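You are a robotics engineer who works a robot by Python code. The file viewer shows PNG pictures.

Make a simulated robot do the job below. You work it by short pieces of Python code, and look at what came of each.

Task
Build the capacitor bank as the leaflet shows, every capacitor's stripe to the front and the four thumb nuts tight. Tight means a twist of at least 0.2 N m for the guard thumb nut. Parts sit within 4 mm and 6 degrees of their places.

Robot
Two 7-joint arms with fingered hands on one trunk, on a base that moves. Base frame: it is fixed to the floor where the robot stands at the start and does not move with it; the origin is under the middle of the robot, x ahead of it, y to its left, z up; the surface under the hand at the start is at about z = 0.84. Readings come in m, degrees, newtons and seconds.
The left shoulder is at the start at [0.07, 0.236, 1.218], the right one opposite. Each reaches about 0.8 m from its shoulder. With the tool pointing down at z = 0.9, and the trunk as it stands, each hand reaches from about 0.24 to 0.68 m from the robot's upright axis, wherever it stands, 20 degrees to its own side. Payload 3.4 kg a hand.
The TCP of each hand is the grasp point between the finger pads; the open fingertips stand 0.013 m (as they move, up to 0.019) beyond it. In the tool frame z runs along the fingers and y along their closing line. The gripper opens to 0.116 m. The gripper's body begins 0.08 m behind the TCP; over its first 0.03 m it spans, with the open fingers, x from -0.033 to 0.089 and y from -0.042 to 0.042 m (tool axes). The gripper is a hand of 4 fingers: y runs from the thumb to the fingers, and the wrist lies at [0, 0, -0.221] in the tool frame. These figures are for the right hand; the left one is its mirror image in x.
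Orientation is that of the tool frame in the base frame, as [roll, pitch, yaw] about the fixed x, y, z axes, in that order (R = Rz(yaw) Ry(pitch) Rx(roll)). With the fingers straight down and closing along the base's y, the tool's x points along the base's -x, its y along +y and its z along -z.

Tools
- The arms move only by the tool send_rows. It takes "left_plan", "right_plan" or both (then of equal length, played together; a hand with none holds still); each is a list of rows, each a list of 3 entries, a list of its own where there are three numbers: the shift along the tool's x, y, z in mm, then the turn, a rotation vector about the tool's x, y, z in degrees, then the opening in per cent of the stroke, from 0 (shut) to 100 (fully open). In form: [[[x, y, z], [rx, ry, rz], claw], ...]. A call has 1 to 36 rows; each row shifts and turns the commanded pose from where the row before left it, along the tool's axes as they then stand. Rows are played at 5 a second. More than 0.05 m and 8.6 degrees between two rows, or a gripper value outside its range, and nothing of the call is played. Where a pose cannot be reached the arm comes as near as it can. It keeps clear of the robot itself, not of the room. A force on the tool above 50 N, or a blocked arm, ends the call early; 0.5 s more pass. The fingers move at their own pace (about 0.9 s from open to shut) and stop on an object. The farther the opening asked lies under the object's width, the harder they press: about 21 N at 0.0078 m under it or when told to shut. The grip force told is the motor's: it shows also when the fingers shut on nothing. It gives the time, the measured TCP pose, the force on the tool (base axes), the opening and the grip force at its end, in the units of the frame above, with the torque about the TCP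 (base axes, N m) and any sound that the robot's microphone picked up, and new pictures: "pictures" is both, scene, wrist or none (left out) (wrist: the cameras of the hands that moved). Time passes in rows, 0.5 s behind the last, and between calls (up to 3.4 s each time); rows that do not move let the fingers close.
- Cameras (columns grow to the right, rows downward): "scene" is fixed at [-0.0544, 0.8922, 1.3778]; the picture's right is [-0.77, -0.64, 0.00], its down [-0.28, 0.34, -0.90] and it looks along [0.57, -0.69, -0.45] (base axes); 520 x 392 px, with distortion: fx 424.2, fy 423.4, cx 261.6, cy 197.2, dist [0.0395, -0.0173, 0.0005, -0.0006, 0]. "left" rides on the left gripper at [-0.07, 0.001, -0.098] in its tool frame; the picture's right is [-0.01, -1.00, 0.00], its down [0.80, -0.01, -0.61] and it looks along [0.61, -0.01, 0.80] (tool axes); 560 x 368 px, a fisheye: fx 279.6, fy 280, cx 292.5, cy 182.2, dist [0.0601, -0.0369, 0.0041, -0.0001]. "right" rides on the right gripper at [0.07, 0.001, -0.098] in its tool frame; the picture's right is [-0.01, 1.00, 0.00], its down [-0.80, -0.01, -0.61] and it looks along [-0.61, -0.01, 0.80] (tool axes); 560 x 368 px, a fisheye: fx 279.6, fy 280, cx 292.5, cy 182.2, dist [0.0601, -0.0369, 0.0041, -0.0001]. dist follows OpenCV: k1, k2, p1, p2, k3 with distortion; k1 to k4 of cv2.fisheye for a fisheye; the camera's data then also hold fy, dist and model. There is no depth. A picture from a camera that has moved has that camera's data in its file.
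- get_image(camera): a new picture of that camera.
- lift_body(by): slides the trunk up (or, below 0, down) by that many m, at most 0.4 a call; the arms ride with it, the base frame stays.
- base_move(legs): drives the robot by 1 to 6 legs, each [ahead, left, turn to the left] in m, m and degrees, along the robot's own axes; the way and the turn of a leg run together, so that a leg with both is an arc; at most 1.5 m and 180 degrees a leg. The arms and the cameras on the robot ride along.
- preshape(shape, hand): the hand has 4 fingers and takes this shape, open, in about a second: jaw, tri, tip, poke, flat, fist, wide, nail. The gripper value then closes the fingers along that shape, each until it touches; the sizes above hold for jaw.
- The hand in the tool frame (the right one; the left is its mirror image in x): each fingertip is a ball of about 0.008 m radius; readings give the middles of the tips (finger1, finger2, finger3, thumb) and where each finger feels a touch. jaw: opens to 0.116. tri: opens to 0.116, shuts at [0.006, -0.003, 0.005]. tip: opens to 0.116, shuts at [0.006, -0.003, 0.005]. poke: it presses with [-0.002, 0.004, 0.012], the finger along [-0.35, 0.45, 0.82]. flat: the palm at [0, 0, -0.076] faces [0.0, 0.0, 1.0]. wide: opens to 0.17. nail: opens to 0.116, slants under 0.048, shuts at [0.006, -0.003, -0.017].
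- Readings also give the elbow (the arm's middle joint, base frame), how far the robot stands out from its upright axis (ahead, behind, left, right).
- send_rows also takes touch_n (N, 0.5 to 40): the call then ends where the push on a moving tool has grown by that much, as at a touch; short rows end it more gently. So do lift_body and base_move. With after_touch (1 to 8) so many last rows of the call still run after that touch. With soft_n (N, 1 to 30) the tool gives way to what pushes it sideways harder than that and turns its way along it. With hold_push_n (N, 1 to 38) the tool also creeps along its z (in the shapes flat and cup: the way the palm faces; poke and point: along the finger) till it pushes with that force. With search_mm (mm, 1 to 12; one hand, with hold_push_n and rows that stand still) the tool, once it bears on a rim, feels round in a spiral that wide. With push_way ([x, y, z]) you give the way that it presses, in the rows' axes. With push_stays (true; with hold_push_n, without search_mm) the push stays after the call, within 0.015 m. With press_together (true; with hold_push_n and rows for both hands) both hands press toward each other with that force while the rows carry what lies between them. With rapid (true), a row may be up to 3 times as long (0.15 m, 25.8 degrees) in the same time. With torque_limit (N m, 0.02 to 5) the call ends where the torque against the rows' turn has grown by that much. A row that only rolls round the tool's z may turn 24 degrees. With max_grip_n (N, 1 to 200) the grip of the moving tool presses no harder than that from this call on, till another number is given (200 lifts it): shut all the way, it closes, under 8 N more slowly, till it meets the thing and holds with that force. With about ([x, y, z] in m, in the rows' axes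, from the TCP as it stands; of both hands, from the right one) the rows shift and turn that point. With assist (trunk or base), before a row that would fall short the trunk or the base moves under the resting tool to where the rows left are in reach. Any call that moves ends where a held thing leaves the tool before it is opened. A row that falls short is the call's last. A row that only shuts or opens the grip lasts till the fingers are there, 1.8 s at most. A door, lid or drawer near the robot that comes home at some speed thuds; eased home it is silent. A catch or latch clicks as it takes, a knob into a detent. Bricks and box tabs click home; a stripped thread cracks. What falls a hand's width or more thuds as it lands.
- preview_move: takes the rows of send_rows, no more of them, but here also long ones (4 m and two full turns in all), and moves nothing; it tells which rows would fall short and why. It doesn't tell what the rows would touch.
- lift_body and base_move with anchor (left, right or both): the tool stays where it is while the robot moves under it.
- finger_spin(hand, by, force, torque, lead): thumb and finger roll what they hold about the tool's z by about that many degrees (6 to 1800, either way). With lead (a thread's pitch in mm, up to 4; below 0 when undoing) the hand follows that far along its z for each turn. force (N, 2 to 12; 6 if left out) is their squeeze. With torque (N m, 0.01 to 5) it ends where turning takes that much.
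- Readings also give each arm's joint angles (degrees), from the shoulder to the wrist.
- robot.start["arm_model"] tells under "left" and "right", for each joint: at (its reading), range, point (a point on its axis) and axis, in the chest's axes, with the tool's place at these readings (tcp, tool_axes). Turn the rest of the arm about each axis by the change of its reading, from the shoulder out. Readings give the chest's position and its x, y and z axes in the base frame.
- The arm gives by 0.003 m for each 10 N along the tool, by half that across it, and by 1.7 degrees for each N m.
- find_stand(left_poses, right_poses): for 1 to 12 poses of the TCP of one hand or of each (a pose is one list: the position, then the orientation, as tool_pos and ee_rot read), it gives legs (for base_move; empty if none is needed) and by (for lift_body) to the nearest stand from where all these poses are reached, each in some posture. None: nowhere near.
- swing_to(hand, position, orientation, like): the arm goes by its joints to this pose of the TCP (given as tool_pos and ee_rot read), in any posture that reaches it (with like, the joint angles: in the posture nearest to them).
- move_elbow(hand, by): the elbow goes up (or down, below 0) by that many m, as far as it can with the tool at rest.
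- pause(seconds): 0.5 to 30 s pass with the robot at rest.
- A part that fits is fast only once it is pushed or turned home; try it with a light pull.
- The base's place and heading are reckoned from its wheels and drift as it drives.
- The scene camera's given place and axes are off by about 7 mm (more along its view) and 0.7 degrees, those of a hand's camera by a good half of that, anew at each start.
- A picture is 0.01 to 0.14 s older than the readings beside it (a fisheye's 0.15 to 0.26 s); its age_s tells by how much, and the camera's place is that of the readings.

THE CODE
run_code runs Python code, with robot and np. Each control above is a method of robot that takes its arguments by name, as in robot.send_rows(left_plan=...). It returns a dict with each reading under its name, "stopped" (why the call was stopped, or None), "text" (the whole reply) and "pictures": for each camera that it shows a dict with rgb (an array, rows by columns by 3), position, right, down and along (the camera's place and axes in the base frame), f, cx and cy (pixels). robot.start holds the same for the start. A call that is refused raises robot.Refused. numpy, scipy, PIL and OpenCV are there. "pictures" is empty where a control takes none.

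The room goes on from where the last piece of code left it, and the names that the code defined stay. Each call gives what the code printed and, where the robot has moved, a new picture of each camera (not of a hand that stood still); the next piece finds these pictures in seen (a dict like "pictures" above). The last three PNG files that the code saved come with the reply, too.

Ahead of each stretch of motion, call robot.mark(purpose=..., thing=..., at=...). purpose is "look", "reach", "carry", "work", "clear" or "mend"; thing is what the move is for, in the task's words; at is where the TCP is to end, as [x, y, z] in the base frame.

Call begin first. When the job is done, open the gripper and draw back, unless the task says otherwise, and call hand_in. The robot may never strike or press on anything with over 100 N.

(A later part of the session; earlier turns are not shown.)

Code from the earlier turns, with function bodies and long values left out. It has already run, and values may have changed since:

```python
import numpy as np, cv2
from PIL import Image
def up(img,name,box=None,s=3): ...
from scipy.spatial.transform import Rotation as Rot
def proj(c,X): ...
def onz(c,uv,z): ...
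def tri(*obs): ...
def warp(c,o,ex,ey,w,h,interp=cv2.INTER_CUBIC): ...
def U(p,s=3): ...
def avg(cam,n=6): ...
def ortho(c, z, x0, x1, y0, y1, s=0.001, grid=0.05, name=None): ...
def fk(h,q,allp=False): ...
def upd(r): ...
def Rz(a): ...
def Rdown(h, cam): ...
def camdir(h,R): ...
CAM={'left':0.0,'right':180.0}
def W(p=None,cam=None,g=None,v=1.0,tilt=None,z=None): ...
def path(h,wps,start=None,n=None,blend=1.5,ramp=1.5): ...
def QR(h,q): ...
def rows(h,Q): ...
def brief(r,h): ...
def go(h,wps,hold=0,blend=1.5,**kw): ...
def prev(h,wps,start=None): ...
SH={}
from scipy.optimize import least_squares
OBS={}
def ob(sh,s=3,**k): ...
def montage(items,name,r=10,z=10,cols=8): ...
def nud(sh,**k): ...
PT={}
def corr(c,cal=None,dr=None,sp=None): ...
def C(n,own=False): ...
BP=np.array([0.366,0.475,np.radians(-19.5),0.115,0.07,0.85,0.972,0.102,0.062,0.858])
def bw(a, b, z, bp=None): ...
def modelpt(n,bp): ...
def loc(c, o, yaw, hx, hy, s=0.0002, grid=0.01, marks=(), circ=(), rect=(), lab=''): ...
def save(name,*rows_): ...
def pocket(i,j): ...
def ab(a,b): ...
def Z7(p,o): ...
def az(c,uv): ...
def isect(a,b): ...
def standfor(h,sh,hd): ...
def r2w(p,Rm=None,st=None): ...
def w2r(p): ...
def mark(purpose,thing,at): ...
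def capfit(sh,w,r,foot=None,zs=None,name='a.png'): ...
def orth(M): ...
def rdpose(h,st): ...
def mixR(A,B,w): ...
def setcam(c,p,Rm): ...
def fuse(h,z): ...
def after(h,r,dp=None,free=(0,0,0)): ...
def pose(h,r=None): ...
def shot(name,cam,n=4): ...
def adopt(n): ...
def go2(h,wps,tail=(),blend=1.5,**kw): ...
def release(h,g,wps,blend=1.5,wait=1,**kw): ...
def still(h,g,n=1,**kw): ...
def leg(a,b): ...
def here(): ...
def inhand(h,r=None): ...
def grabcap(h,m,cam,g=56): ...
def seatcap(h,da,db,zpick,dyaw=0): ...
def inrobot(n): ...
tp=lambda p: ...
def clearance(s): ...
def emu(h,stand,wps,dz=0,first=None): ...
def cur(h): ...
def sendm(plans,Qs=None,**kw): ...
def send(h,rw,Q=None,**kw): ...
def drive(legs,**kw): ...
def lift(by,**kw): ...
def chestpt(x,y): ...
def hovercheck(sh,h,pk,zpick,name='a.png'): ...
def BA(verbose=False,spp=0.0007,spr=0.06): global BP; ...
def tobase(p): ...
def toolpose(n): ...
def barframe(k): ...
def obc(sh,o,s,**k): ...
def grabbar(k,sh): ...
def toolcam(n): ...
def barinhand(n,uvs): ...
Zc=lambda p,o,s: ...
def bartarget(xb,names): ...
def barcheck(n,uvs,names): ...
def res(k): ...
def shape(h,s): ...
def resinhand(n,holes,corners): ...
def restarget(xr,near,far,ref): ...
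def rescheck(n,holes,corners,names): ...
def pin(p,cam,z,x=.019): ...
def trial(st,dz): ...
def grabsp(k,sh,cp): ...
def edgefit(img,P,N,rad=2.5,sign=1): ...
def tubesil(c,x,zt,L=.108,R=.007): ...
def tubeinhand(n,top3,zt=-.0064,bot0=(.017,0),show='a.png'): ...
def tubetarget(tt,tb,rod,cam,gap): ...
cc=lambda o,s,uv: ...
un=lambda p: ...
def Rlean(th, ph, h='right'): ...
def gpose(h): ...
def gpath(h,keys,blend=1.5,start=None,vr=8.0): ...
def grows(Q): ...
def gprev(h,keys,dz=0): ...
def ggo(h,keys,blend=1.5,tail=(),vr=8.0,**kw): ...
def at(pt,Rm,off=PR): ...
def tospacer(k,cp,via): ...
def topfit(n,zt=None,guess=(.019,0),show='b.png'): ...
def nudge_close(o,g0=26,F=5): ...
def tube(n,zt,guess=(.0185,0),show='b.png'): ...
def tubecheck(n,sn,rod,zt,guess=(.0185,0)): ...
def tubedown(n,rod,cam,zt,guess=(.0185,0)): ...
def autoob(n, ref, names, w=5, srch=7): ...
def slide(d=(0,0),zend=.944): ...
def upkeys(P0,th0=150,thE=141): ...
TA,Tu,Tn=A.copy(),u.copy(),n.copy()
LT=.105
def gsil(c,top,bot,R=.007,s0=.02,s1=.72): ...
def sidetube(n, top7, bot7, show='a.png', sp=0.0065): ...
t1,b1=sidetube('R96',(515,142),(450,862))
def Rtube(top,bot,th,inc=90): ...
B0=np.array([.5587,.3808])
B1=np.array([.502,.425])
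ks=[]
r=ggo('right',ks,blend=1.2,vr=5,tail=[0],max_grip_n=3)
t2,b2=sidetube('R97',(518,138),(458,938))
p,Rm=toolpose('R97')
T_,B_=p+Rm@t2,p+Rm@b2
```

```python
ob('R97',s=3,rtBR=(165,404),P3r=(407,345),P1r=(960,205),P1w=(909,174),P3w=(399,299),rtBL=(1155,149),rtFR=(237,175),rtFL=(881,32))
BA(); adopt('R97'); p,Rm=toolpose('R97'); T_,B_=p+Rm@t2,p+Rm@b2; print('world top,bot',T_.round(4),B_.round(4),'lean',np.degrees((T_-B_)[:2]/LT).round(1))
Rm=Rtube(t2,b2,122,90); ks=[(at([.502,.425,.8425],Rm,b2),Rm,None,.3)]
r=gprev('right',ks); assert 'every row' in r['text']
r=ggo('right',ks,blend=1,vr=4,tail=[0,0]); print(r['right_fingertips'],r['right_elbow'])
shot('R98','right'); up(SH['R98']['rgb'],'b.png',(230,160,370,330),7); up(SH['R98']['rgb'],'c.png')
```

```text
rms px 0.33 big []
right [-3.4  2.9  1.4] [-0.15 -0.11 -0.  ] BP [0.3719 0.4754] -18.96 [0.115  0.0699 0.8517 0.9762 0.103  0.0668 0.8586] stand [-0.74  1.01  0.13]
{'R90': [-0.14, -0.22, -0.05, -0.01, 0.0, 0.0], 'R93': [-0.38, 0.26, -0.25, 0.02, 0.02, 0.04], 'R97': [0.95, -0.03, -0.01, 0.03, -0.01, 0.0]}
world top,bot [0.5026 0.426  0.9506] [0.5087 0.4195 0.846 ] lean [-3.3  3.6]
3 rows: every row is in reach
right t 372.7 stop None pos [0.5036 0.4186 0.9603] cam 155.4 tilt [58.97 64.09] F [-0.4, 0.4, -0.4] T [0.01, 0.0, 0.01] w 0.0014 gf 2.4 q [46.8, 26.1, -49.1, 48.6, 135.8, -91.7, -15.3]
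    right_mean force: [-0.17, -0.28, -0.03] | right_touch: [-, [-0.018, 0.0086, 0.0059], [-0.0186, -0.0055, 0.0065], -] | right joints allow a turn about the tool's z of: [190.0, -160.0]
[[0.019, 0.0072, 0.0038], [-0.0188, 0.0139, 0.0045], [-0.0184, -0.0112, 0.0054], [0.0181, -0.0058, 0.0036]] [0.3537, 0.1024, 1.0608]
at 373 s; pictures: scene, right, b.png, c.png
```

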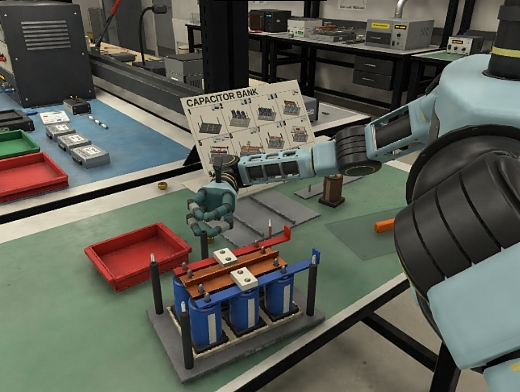

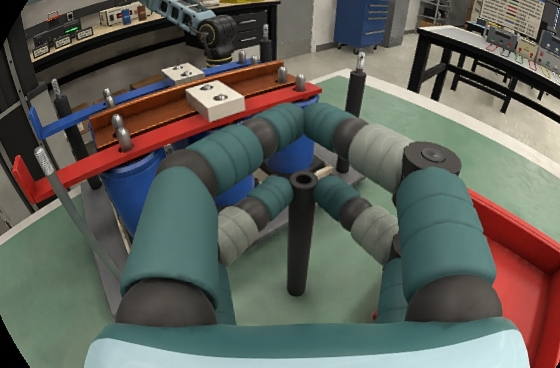

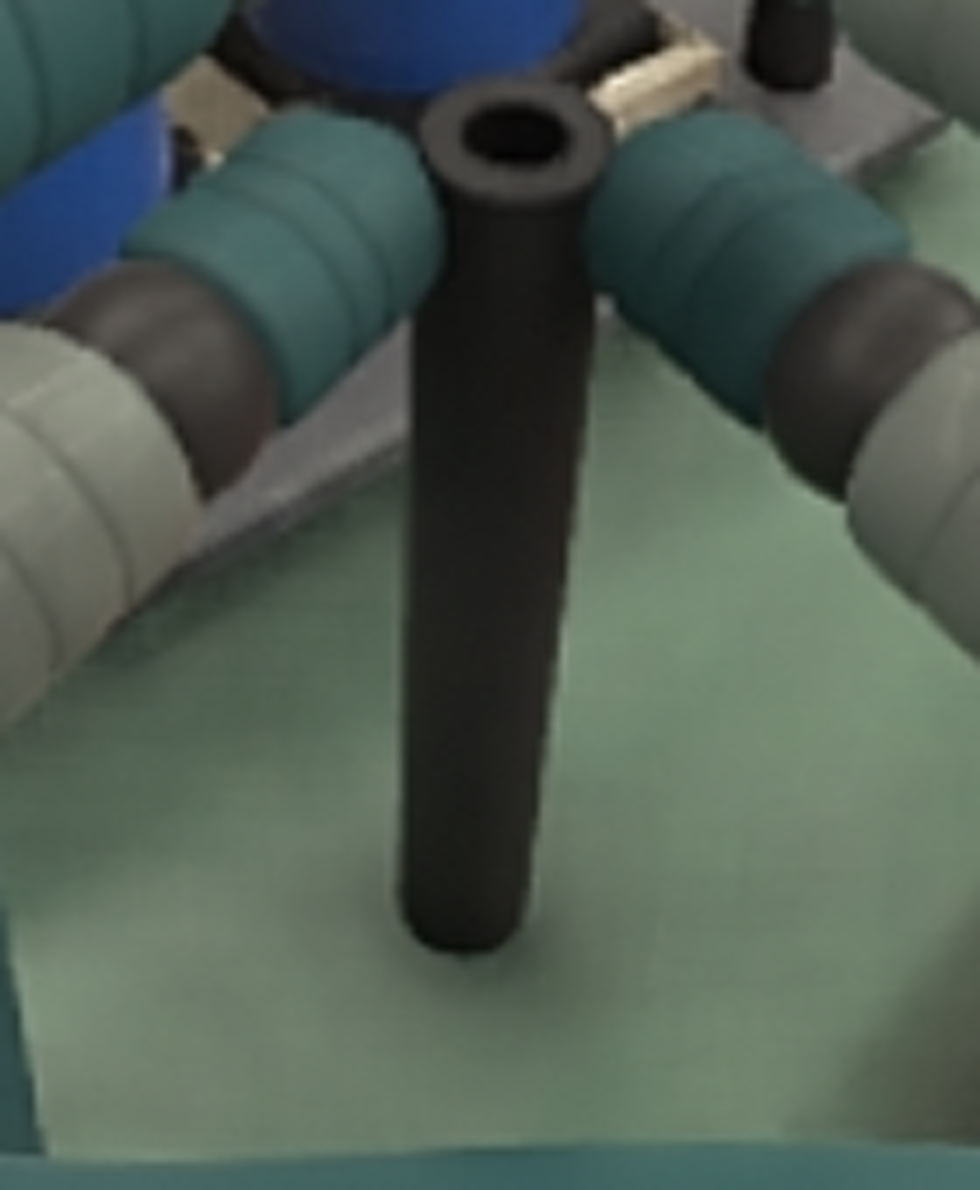

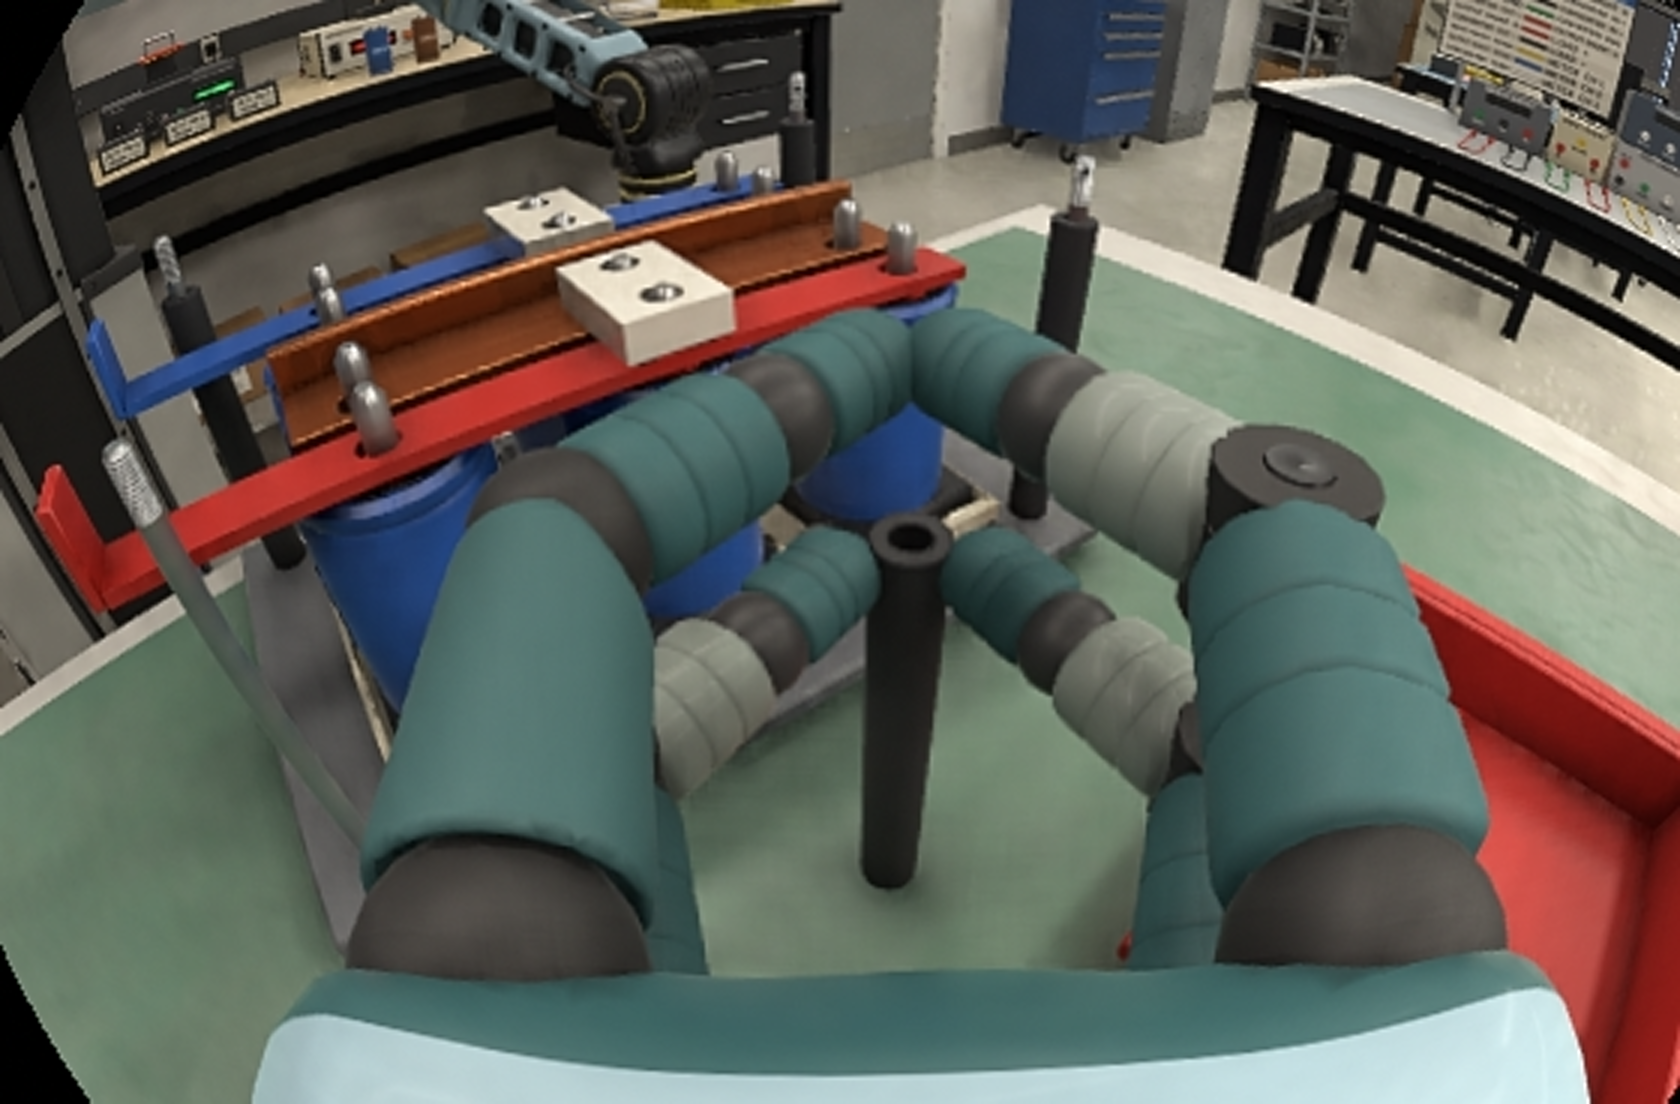

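```python
ob('R98',s=3,rtBR=(116,450),P3r=(366,387),P1r=(903,227),P1w=(847,204),P3w=(347,347),rtBL=(1086,160),rtFR=(163,239),rtFL=(796,75))
BA(); adopt('R98')
t3,b3=sidetube('R98',(517,138),(463,955)); p,Rm=toolpose('R98'); T_,B_=p+Rm@t3,p+Rm@b3; print('world top,bot',T_.round(4),B_.round(4),'lean',np.degrees((T_-B_)[:2]/LT).round(1))
```

```text
rms px 0.34 big []
right [-3.4  2.8  1.5] [-0.15 -0.1  -0.01] BP [0.3719 0.4754] -18.96 [0.115  0.0699 0.8515 0.976  0.103  0.0668 0.8584] stand [-0.79  0.98  0.13]
{'R93': [-0.34, 0.23, -0.27, 0.02, 0.02, 0.04], 'R97': [1.1, -0.13, -0.1, 0.02, -0.01, 0.0], 'R98': [-0.49, 0.03, 0.21, 0.03, -0.03, 0.03]}
R98 swing,skew deg [ 2.57 -2.18] offset e, y mm [3.11 1.08] top [-12.4   1.3   7.1] bot [-117.2   -2.7   11.8] rms 0.24
world top,bot [0.5012 0.4249 0.9478] [0.5029 0.4234 0.8428] lean [-0.9  0.8]
at 373 s; pictures: a.png
```

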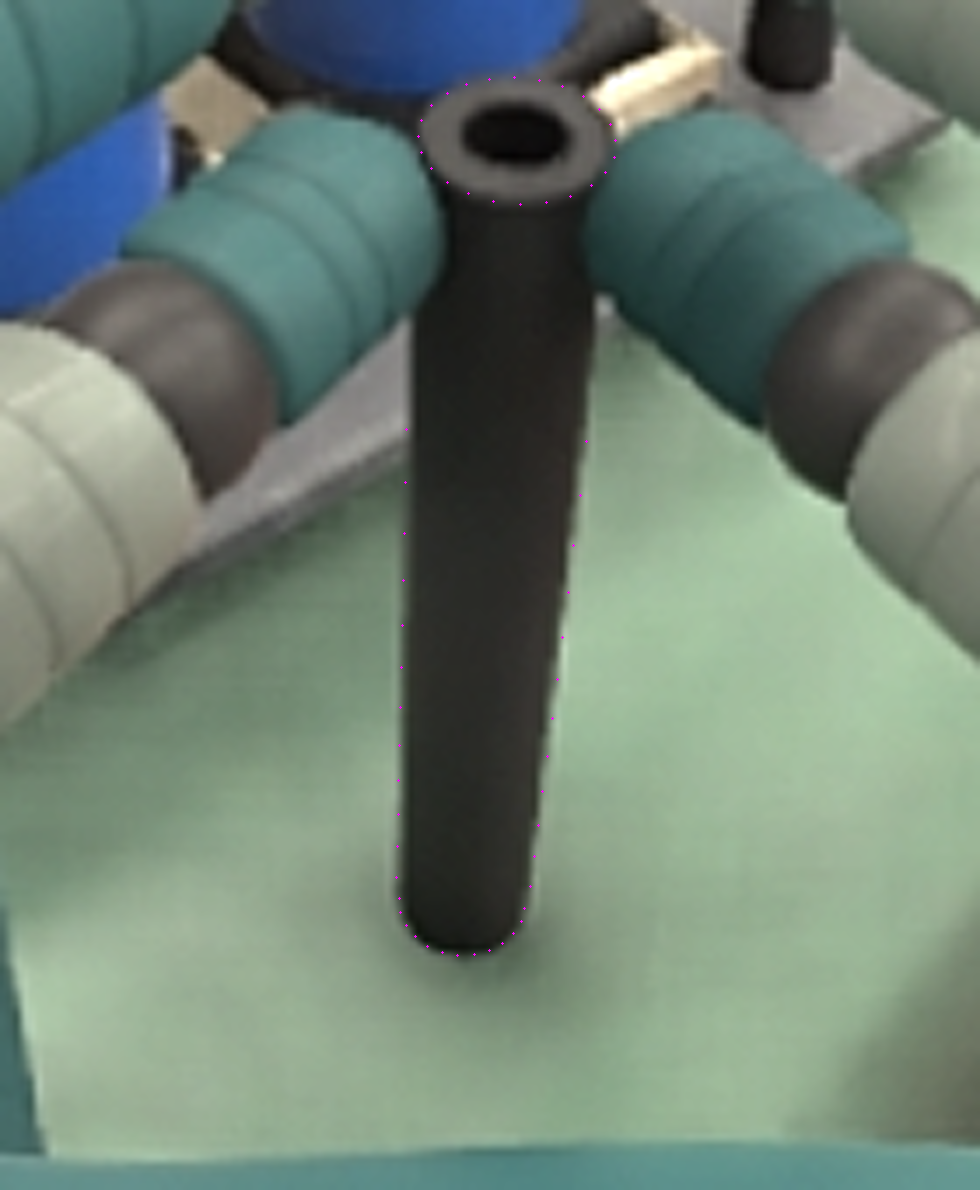

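```python
p,Rm=gpose('right')
r=ggo('right',[(p+[.0004,-.0004,-.0022],Rm,None,.03)],blend=.5,tail=[0,0])
r=still('right',15,3); print(r['right_fingertips'])
shot('R99','right'); up(SH['R99']['rgb'],'b.png',(230,160,370,330),7)
```

```text
right t 373.9 stop None pos [0.5033 0.4183 0.9585] cam 155.5 tilt [58.97 64.11] F [0.1, 0.0, 2.2] T [-0.02, -0.02, -0.03] w 0.0014 gf 3.4 q [46.9, 25.7, -49.1, 47.9, 135.7, -91.9, -15.7]
    right_mean force: [0.46, 0.4, 1.08] | right_touch: [-, [-0.0188, 0.0082, 0.0063], [-0.0189, -0.0054, 0.0063], -] | right joints allow a turn about the tool's z of: [190.0, -160.0]
right t 375.3 stop None pos [0.5032 0.4183 0.9586] cam 155.4 tilt [58.95 64.13] F [-0.4, 0.0, 0.6] T [0.0, -0.03, 0.01] w 0.0183 gf 0.0 q [46.9, 25.7, -49.1, 47.9, 135.7, -91.9, -15.7]
    right_mean force: [0.09, -0.09, 0.53] | right joints allow a turn about the tool's z of: [190.0, -160.0]
[[0.0195, 0.0174, 0.0039], [-0.0183, 0.0171, 0.0051], [-0.0198, -0.0173, 0.005], [0.0183, -0.0169, 0.0042]]
at 375 s; pictures: scene, right, b.png
```

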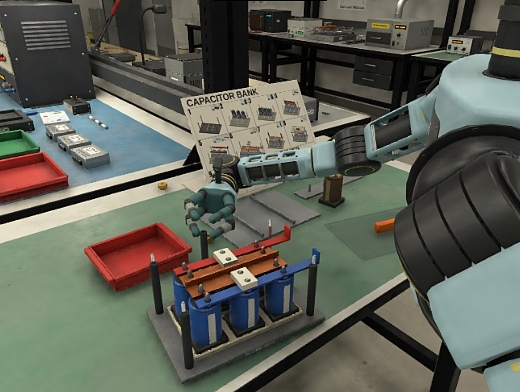

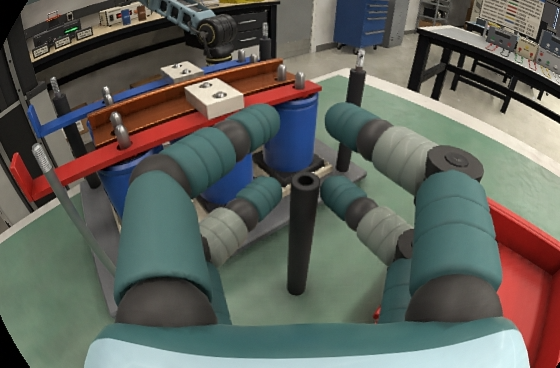

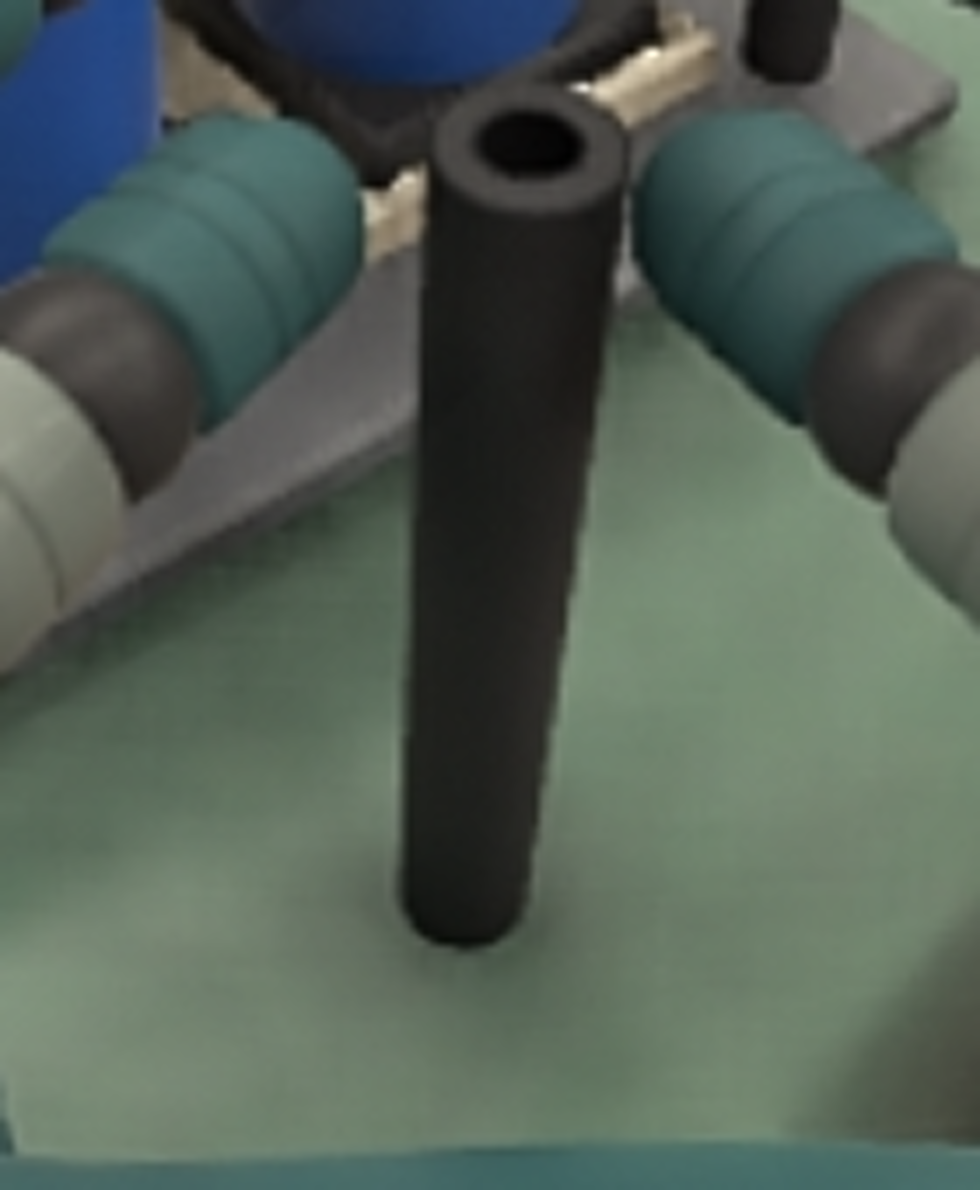

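```python
t4,b4=sidetube('R99',(530,146),(465,948),show=None); autoob('R99','R98',[k for s,k in OBS if s=='R98'],w=4); BA(); adopt('R99')
p,Rm=toolpose('R99'); T_,B_=p+Rm@t4,p+Rm@b4; print('world top,bot',T_.round(4),B_.round(4),'lean',np.degrees((T_-B_)[:2]/LT).round(1))
SP1=np.r_[(T_[:2]+B_[:2])/2,T_[2]]
ks=[]
for ph,off,g in[(78,[-.010,0,.008],36),(55,[.0,0,.012],36),(28,[.012,0,.008],32),(0,[.019,0,.004],26)]:
    Rm=Rlean(124,ph); ks.append((at(SP1,Rm,np.array(off)),Rm,g,.4))
ks.append((at(SP1,Rm,np.array([.019,0,-.0058])),Rm,26,.15))
r=gprev('right',ks); assert 'every row' in r['text']
r=ggo('right',ks,blend=1.2,vr=6.5,tail=[26,26],max_grip_n=4); CAM['right']=124; print(cur('right'),r['right_elbow'])
shot('R100','right'); up(SH['R100']['rgb'],'a.png'); t=topfit('R100',toolpose('R100')[0][2]-SP1[2])
```

```text
R99 swing,skew deg [ 3.52 -2.63] offset e, y mm [2.32 1.89] top [-12.4   2.2   6.2] bot [-117.1   -2.6   12.7] rms 0.23
{'rtBR': 0.98, 'P3r': 0.97, 'P1r': 0.9, 'P1w': 0.96, 'P3w': 0.99, 'rtBL': 0.91, 'rtFR': 0.92, 'rtFL': 0.93}
rms px 0.34 big [(('R99', 'rtFL'), [1.0, 0.6])]
right [-3.4  2.8  1.6] [-0.15 -0.1  -0.01] BP [0.3719 0.4753] -18.96 [0.115  0.0699 0.8514 0.9759 0.103  0.0668 0.8583] stand [-0.79  1.03  0.13]
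{'R97': [1.15, -0.23, -0.15, 0.02, -0.01, 0.0], 'R98': [-0.45, -0.09, 0.15, 0.03, -0.03, 0.03], 'R99': [0.06, 0.58, 0.06, 0.05, -0.03, 0.0]}
world top,bot [0.5027 0.425  0.9458] [0.5028 0.4245 0.8408] lean [-0.1  0.3]
14 rows: every row is in reach
right t 379.2 stop None pos [0.5133 0.409  0.9401] cam 124.0 tilt [0.07 0.01] F [-0.7, -0.3, 0.1] T [-0.02, -0.01, -0.01] w 0.0294 gf 0.0 q [75.5, 27.1, -81.0, 85.8, 77.0, -91.0, 40.0]
    right_mean force: [-0.31, 0.36, -0.34] | right joints allow a turn about the tool's z of: [130.0, -210.0]
[5.13326126e-01 4.08964971e-01 9.40086266e-01 1.24009185e+02
 6.66786592e-02 8.77761672e-03 2.60000000e+01] [0.4004, 0.1192, 1.1607]
top in tool [20.22  0.33 -5.89] bore r 3.58
at 379 s; pictures: scene, right, a.png, b.png
```

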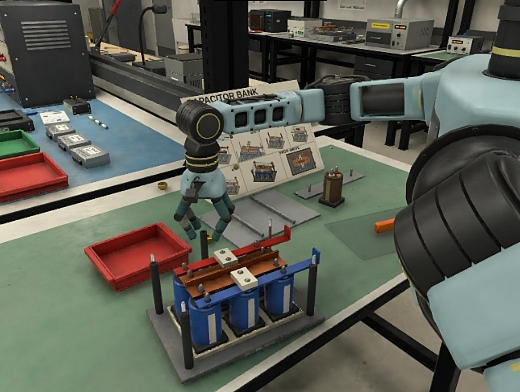

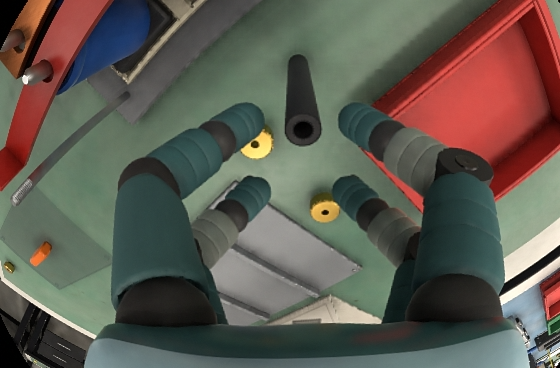

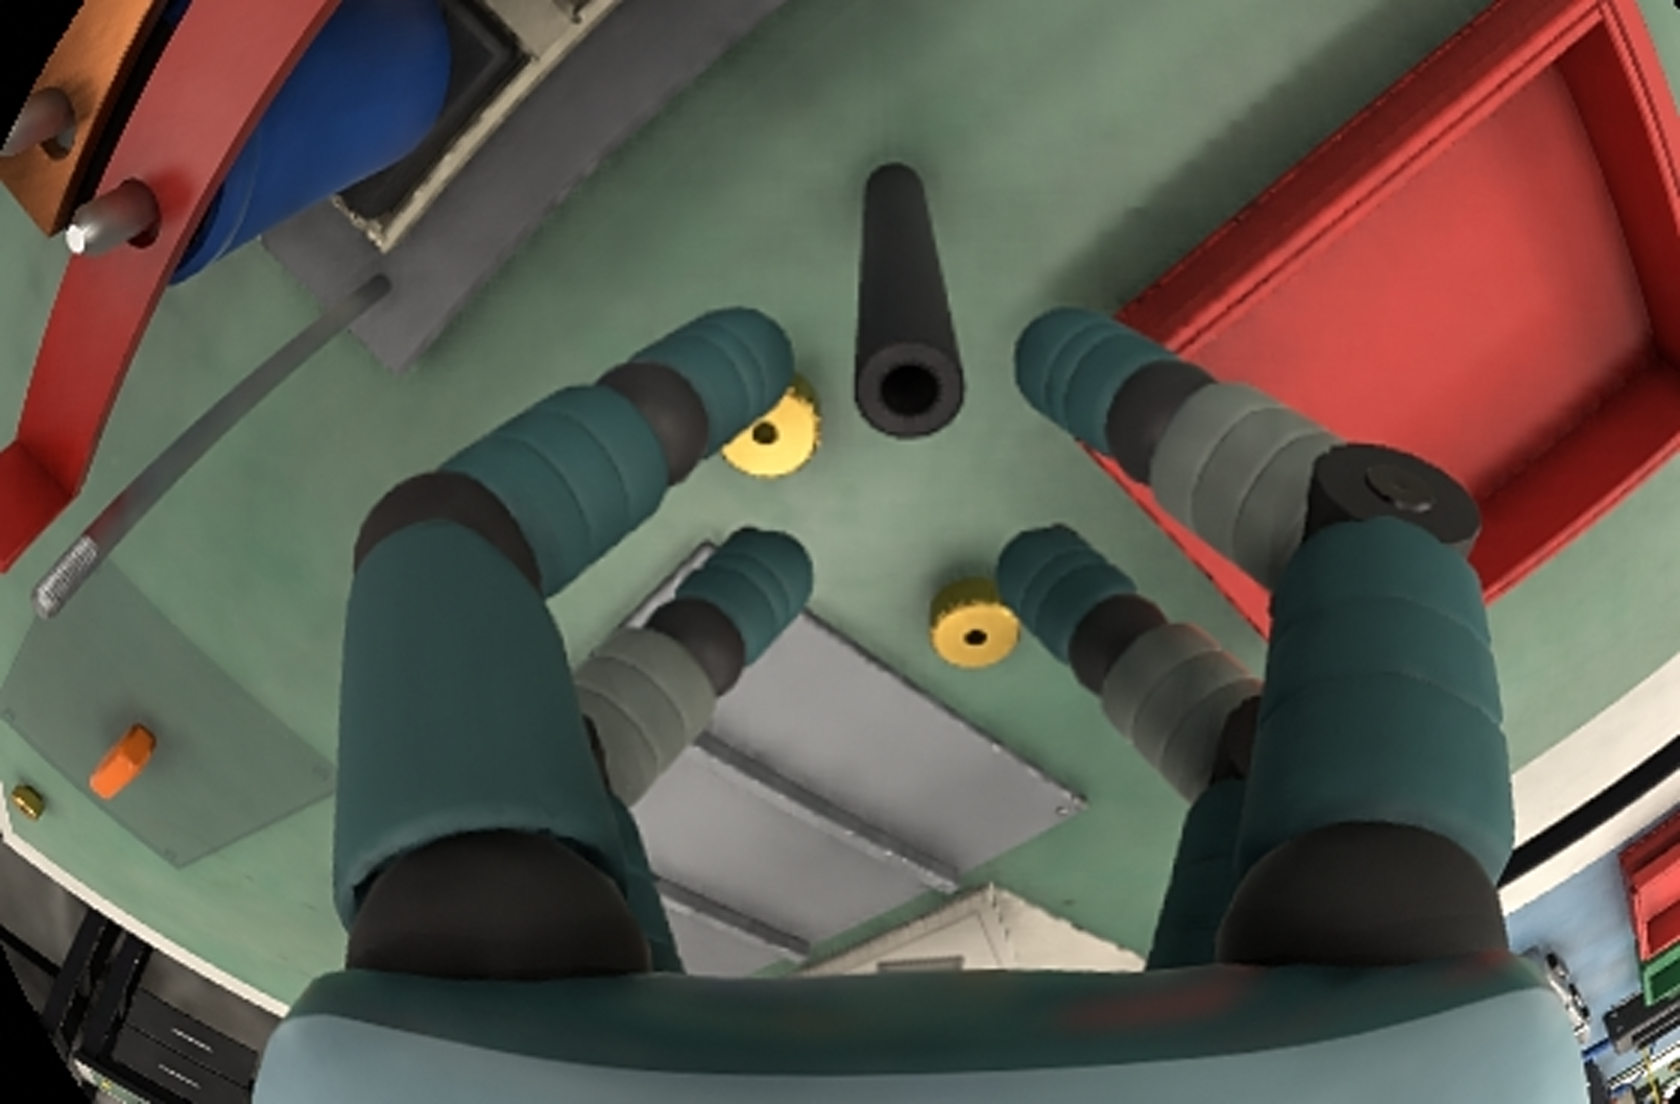

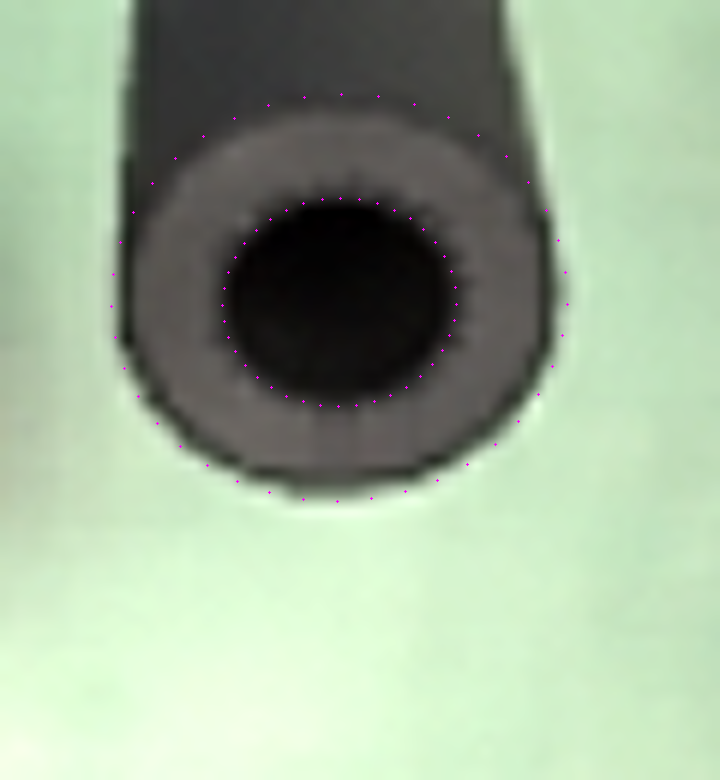

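```python
ob('R100',s=3,P3r=(77,238),rtBR=(45,603),rbBR=(383,285),n1=(764,432),n2=(975,637))
BA(); adopt('R100'); zt=toolpose('R100')[0][2]-.9458; print(zt)
t=topfit('R100',zt,show=None)+[.0003,0,0]; _=tubeinhand('R100',tuple(proj(toolcam('R100'),t)*3+1),zt,bot0=(t[0],-.001),show=None)
r=nudge_close(t-[.0003,0,0],F=4); print(r['right_fingertips'])
shot('R101','right'); tt,tb=tube('R101',zt)
```

```text
rms px 0.34 big [(('R99', 'rtFL'), [1.0, 0.6])]
right [-3.4  2.8  1.5] [-0.15 -0.1  -0.01] BP [0.3719 0.4753] -18.96 [0.115  0.0699 0.8514 0.9759 0.103  0.0668 0.8583] stand [-0.82  1.07  0.13]
{'R98': [-0.44, -0.1, 0.14, 0.03, -0.03, 0.03], 'R99': [0.07, 0.57, 0.05, 0.05, -0.03, 0.0], 'R100': [-0.33, 0.29, 0.82, -0.02, 0.01, -0.03]}
-0.0050201859370498925
top in tool [19.77  0.36 -5.02] bore r 3.62
tube top [20.1  0.4 -5. ] bottom [19.  -0.1] edge bias px -0.08 rms 0.17
nudge [0.77 0.36 0.  ]
right t 381.8 stop None pos [0.5128 0.41   0.9407] cam 124.0 tilt [0.11 0.01] F [0.4, 0.4, -0.7] T [-0.03, 0.02, -0.01] w 0.0093 gf 4.1 q [75.6, 26.8, -81.0, 85.5, 77.0, -91.0, 39.9]
    right_mean force: [-0.05, 0.03, 0.0] | right_touch: [[0.0178, 0.0063, 0.0045], -, -, [0.0184, -0.007, 0.0039]] | right joints allow a turn about the tool's z of: [130.0, -210.0]
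[[0.019, 0.0128, 0.0041], [-0.0192, 0.0062, 0.0042], [-0.0195, -0.0062, 0.0042], [0.0192, -0.0131, 0.0046]]
top in tool [18.69  0.48 -5.02] bore r 3.68
tube top [19.   0.5 -5. ] bottom [18.  -1.9] edge bias px 0.28 rms 0.15
at 382 s; pictures: scene, right, b.png
```

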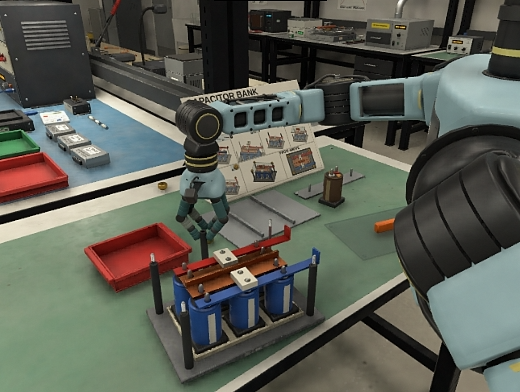

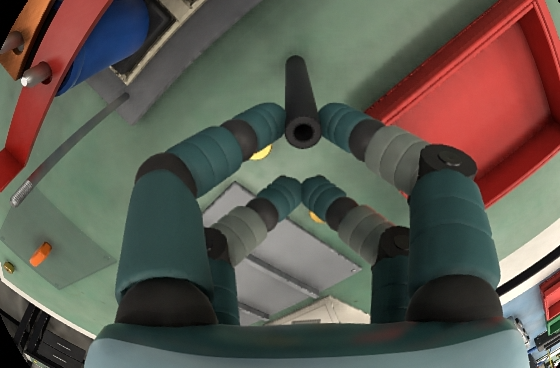

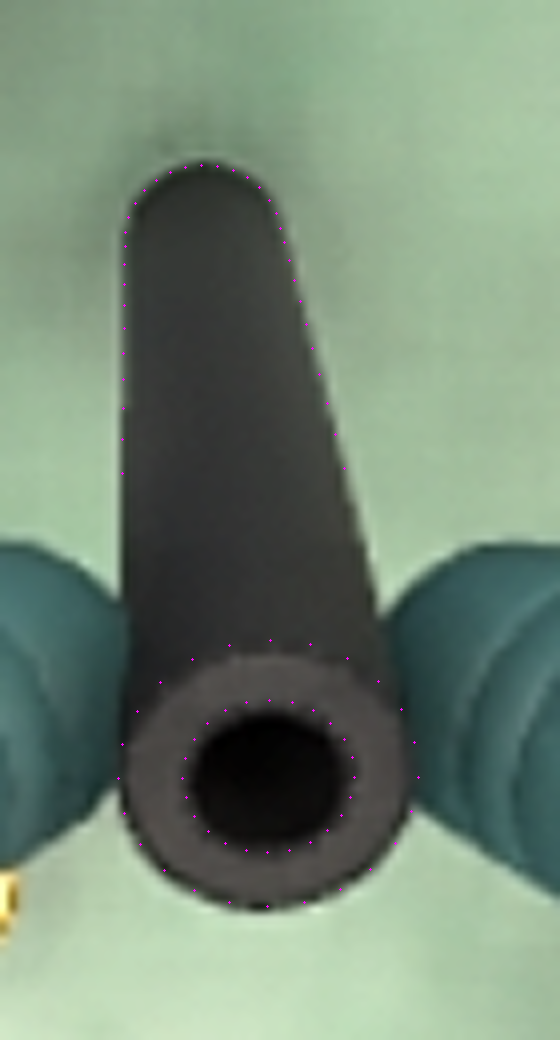

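```python
p,tl=tubetarget(tt,tb,'BR',161,.004); print(p,tl)
mark('carry','spacer',[p[0],p[1],.95])
r=lift(.105)
r=go2('right',[W([.49,.39,1.10],138,v=.7),W([p[0],p[1],1.10],161,tilt=tl,v=.6),W(z=p[2],v=.25)],blend=1.5,tail=[0,0,0]); print(r['right_elbow'],r['right_fingertips'])
shot('R102','right'); shot('S102','scene'); up(SH['R102']['rgb'],'a.png')
```

```text
[0.41845842 0.33736408 1.08281753] [ 1.25541031 -0.26279948]
trunk [0.001, 0.3558, 1.3262] [-0.833, 0.107] None
right t 386.2 stop None pos [0.418  0.3365 1.0829] cam 161.0 tilt [ 1.19 -0.29] F [-1.1, -0.5, -0.5] T [0.01, 0.0, -0.01] w 0.0087 gf 4.2 q [77.0, 47.4, -80.4, 120.2, 82.1, -93.3, 17.4]
    right_mean force: [0.44, 0.0, -0.39] | right_touch: [[0.0178, 0.0074, 0.0039], -, -, [0.0195, -0.0064, 0.0045]] | right joints allow a turn about the tool's z of: [150.0, -190.0]
[0.3798, 0.0226, 1.286] [[0.019, 0.0128, 0.0041], [-0.0192, 0.0062, 0.0042], [-0.0195, -0.0062, 0.0042], [0.0192, -0.0131, 0.0046]]
at 386 s; pictures: scene, right, left, a.png
```

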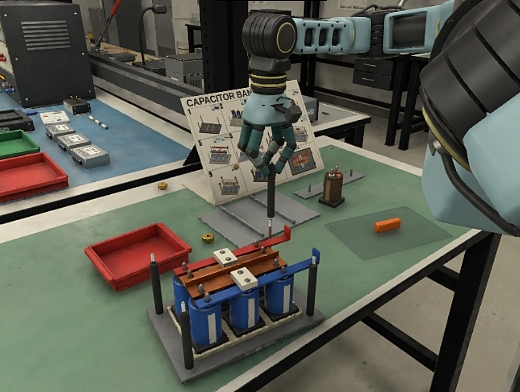

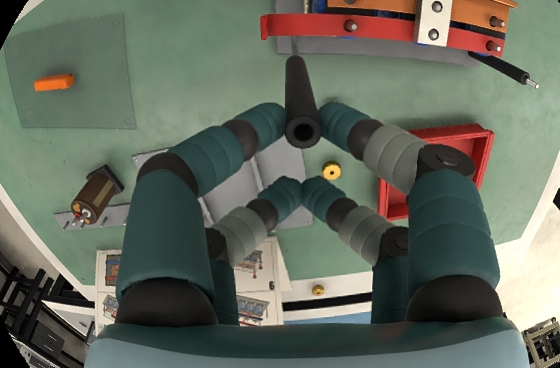

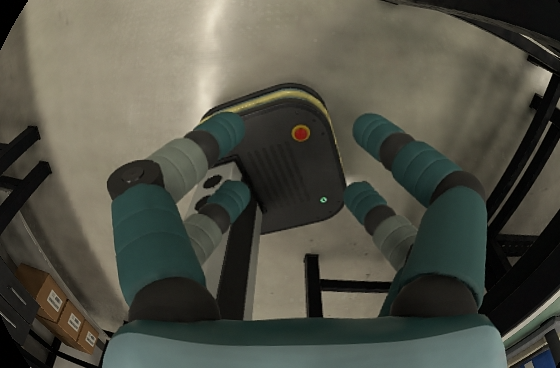

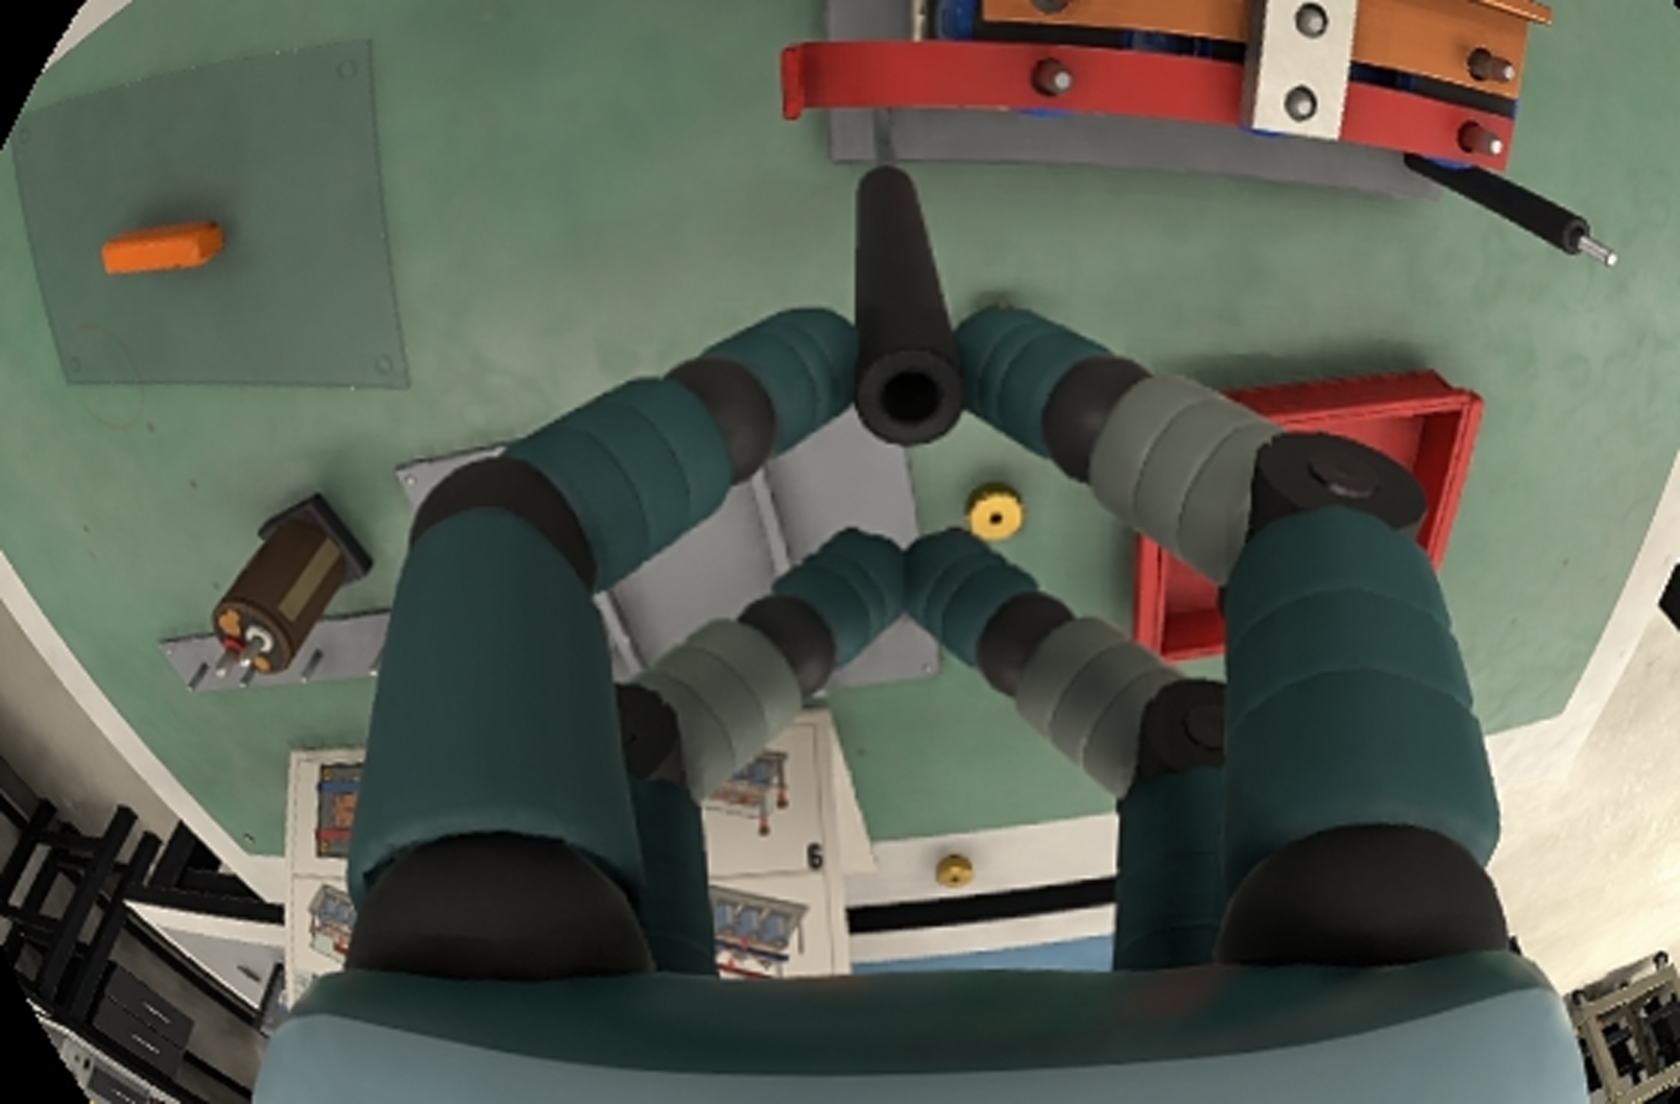

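```python
ob('R102',s=3,P3r=(1061,79),P2r=(1304,104),P2w=(1315,20),P1r=(1495,146),P1w=(1507,73),rtBL=(1612,260),n2=(995,518),scr1=(410,480),gh=(384,364))
BA(); adopt('R102')
eb,et=tubecheck('R102','S102','BR',zt)
```

```text
rms px 0.34 big [(('R99', 'rtFL'), [1.1, 0.6])]
right [-3.4  2.8  1.5] [-0.15 -0.11 -0.01] BP [0.3719 0.4753] -18.96 [0.115  0.0699 0.8514 0.9759 0.103  0.0668 0.8583] stand [-0.79  1.08  0.13]
{'R99': [0.06, 0.54, 0.07, 0.05, -0.03, 0.0], 'R100': [-0.36, 0.27, 0.83, -0.01, 0.01, -0.02], 'R102': [0.47, 0.14, -0.15, -0.02, -0.01, 0.0]}
top in tool [18.81  0.47 -5.02] bore r 3.65
tube top [19.1  0.5 -5. ] bottom [18. -2.] edge bias px 0.19 rms 0.12
bottom - tip [ 0.5 -1.4  3.5] top - tip [  0.4  -0.8 111.6]
at 386 s; pictures: b.png, c.png
```

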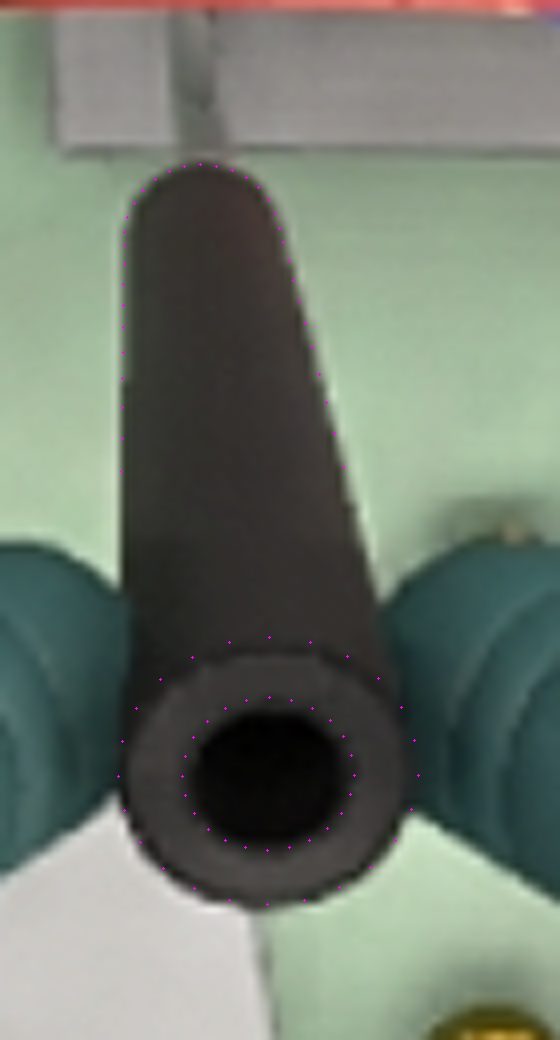

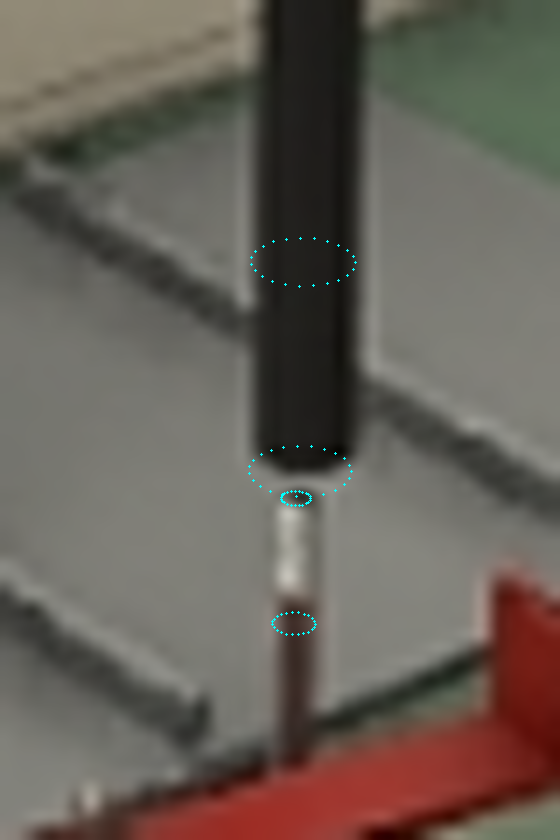

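```python
r=slide((-.0002,.0016))
shot('R103','right'); shot('S103','scene'); up(SH['R103']['rgb'],'a.png'); up(SH['S103']['rgb'],'c.png',(220,180,330,300),8)
```

```text
right t 393.0 stop stopped in row 22 (right hand): the force on the tool changed by as much as was asked; the commanded pose now lies on the row's line, as far along as the tool got pos [0.4183 0.3381 0.9509] cam 161.0 tilt [ 1.15 -0.28] F [0.0, -0.1, -0.1] T [-0.02, -0.03, 0.03] w 0.0086 gf 3.9 q [65.4, 44.4, -90.8, 112.0, 66.4, -79.2, 15.3]
    right_touch: [[0.018, 0.0073, 0.0034], -, -, [0.0195, -0.0067, 0.0035]] | right joints allow a turn about the tool's z of: [190.0, -190.0] | stopped in row 22 (right hand): the force on the tool changed by as much as was asked; the commanded pose now lies on the row's line, as far along as the tool got
[[0.019, 0.0128, 0.0041], [-0.0192, 0.0062, 0.0042], [-0.0195, -0.0062, 0.0042], [0.0192, -0.0131, 0.0046]]
at 393 s; pictures: scene, right, a.png, c.png
```

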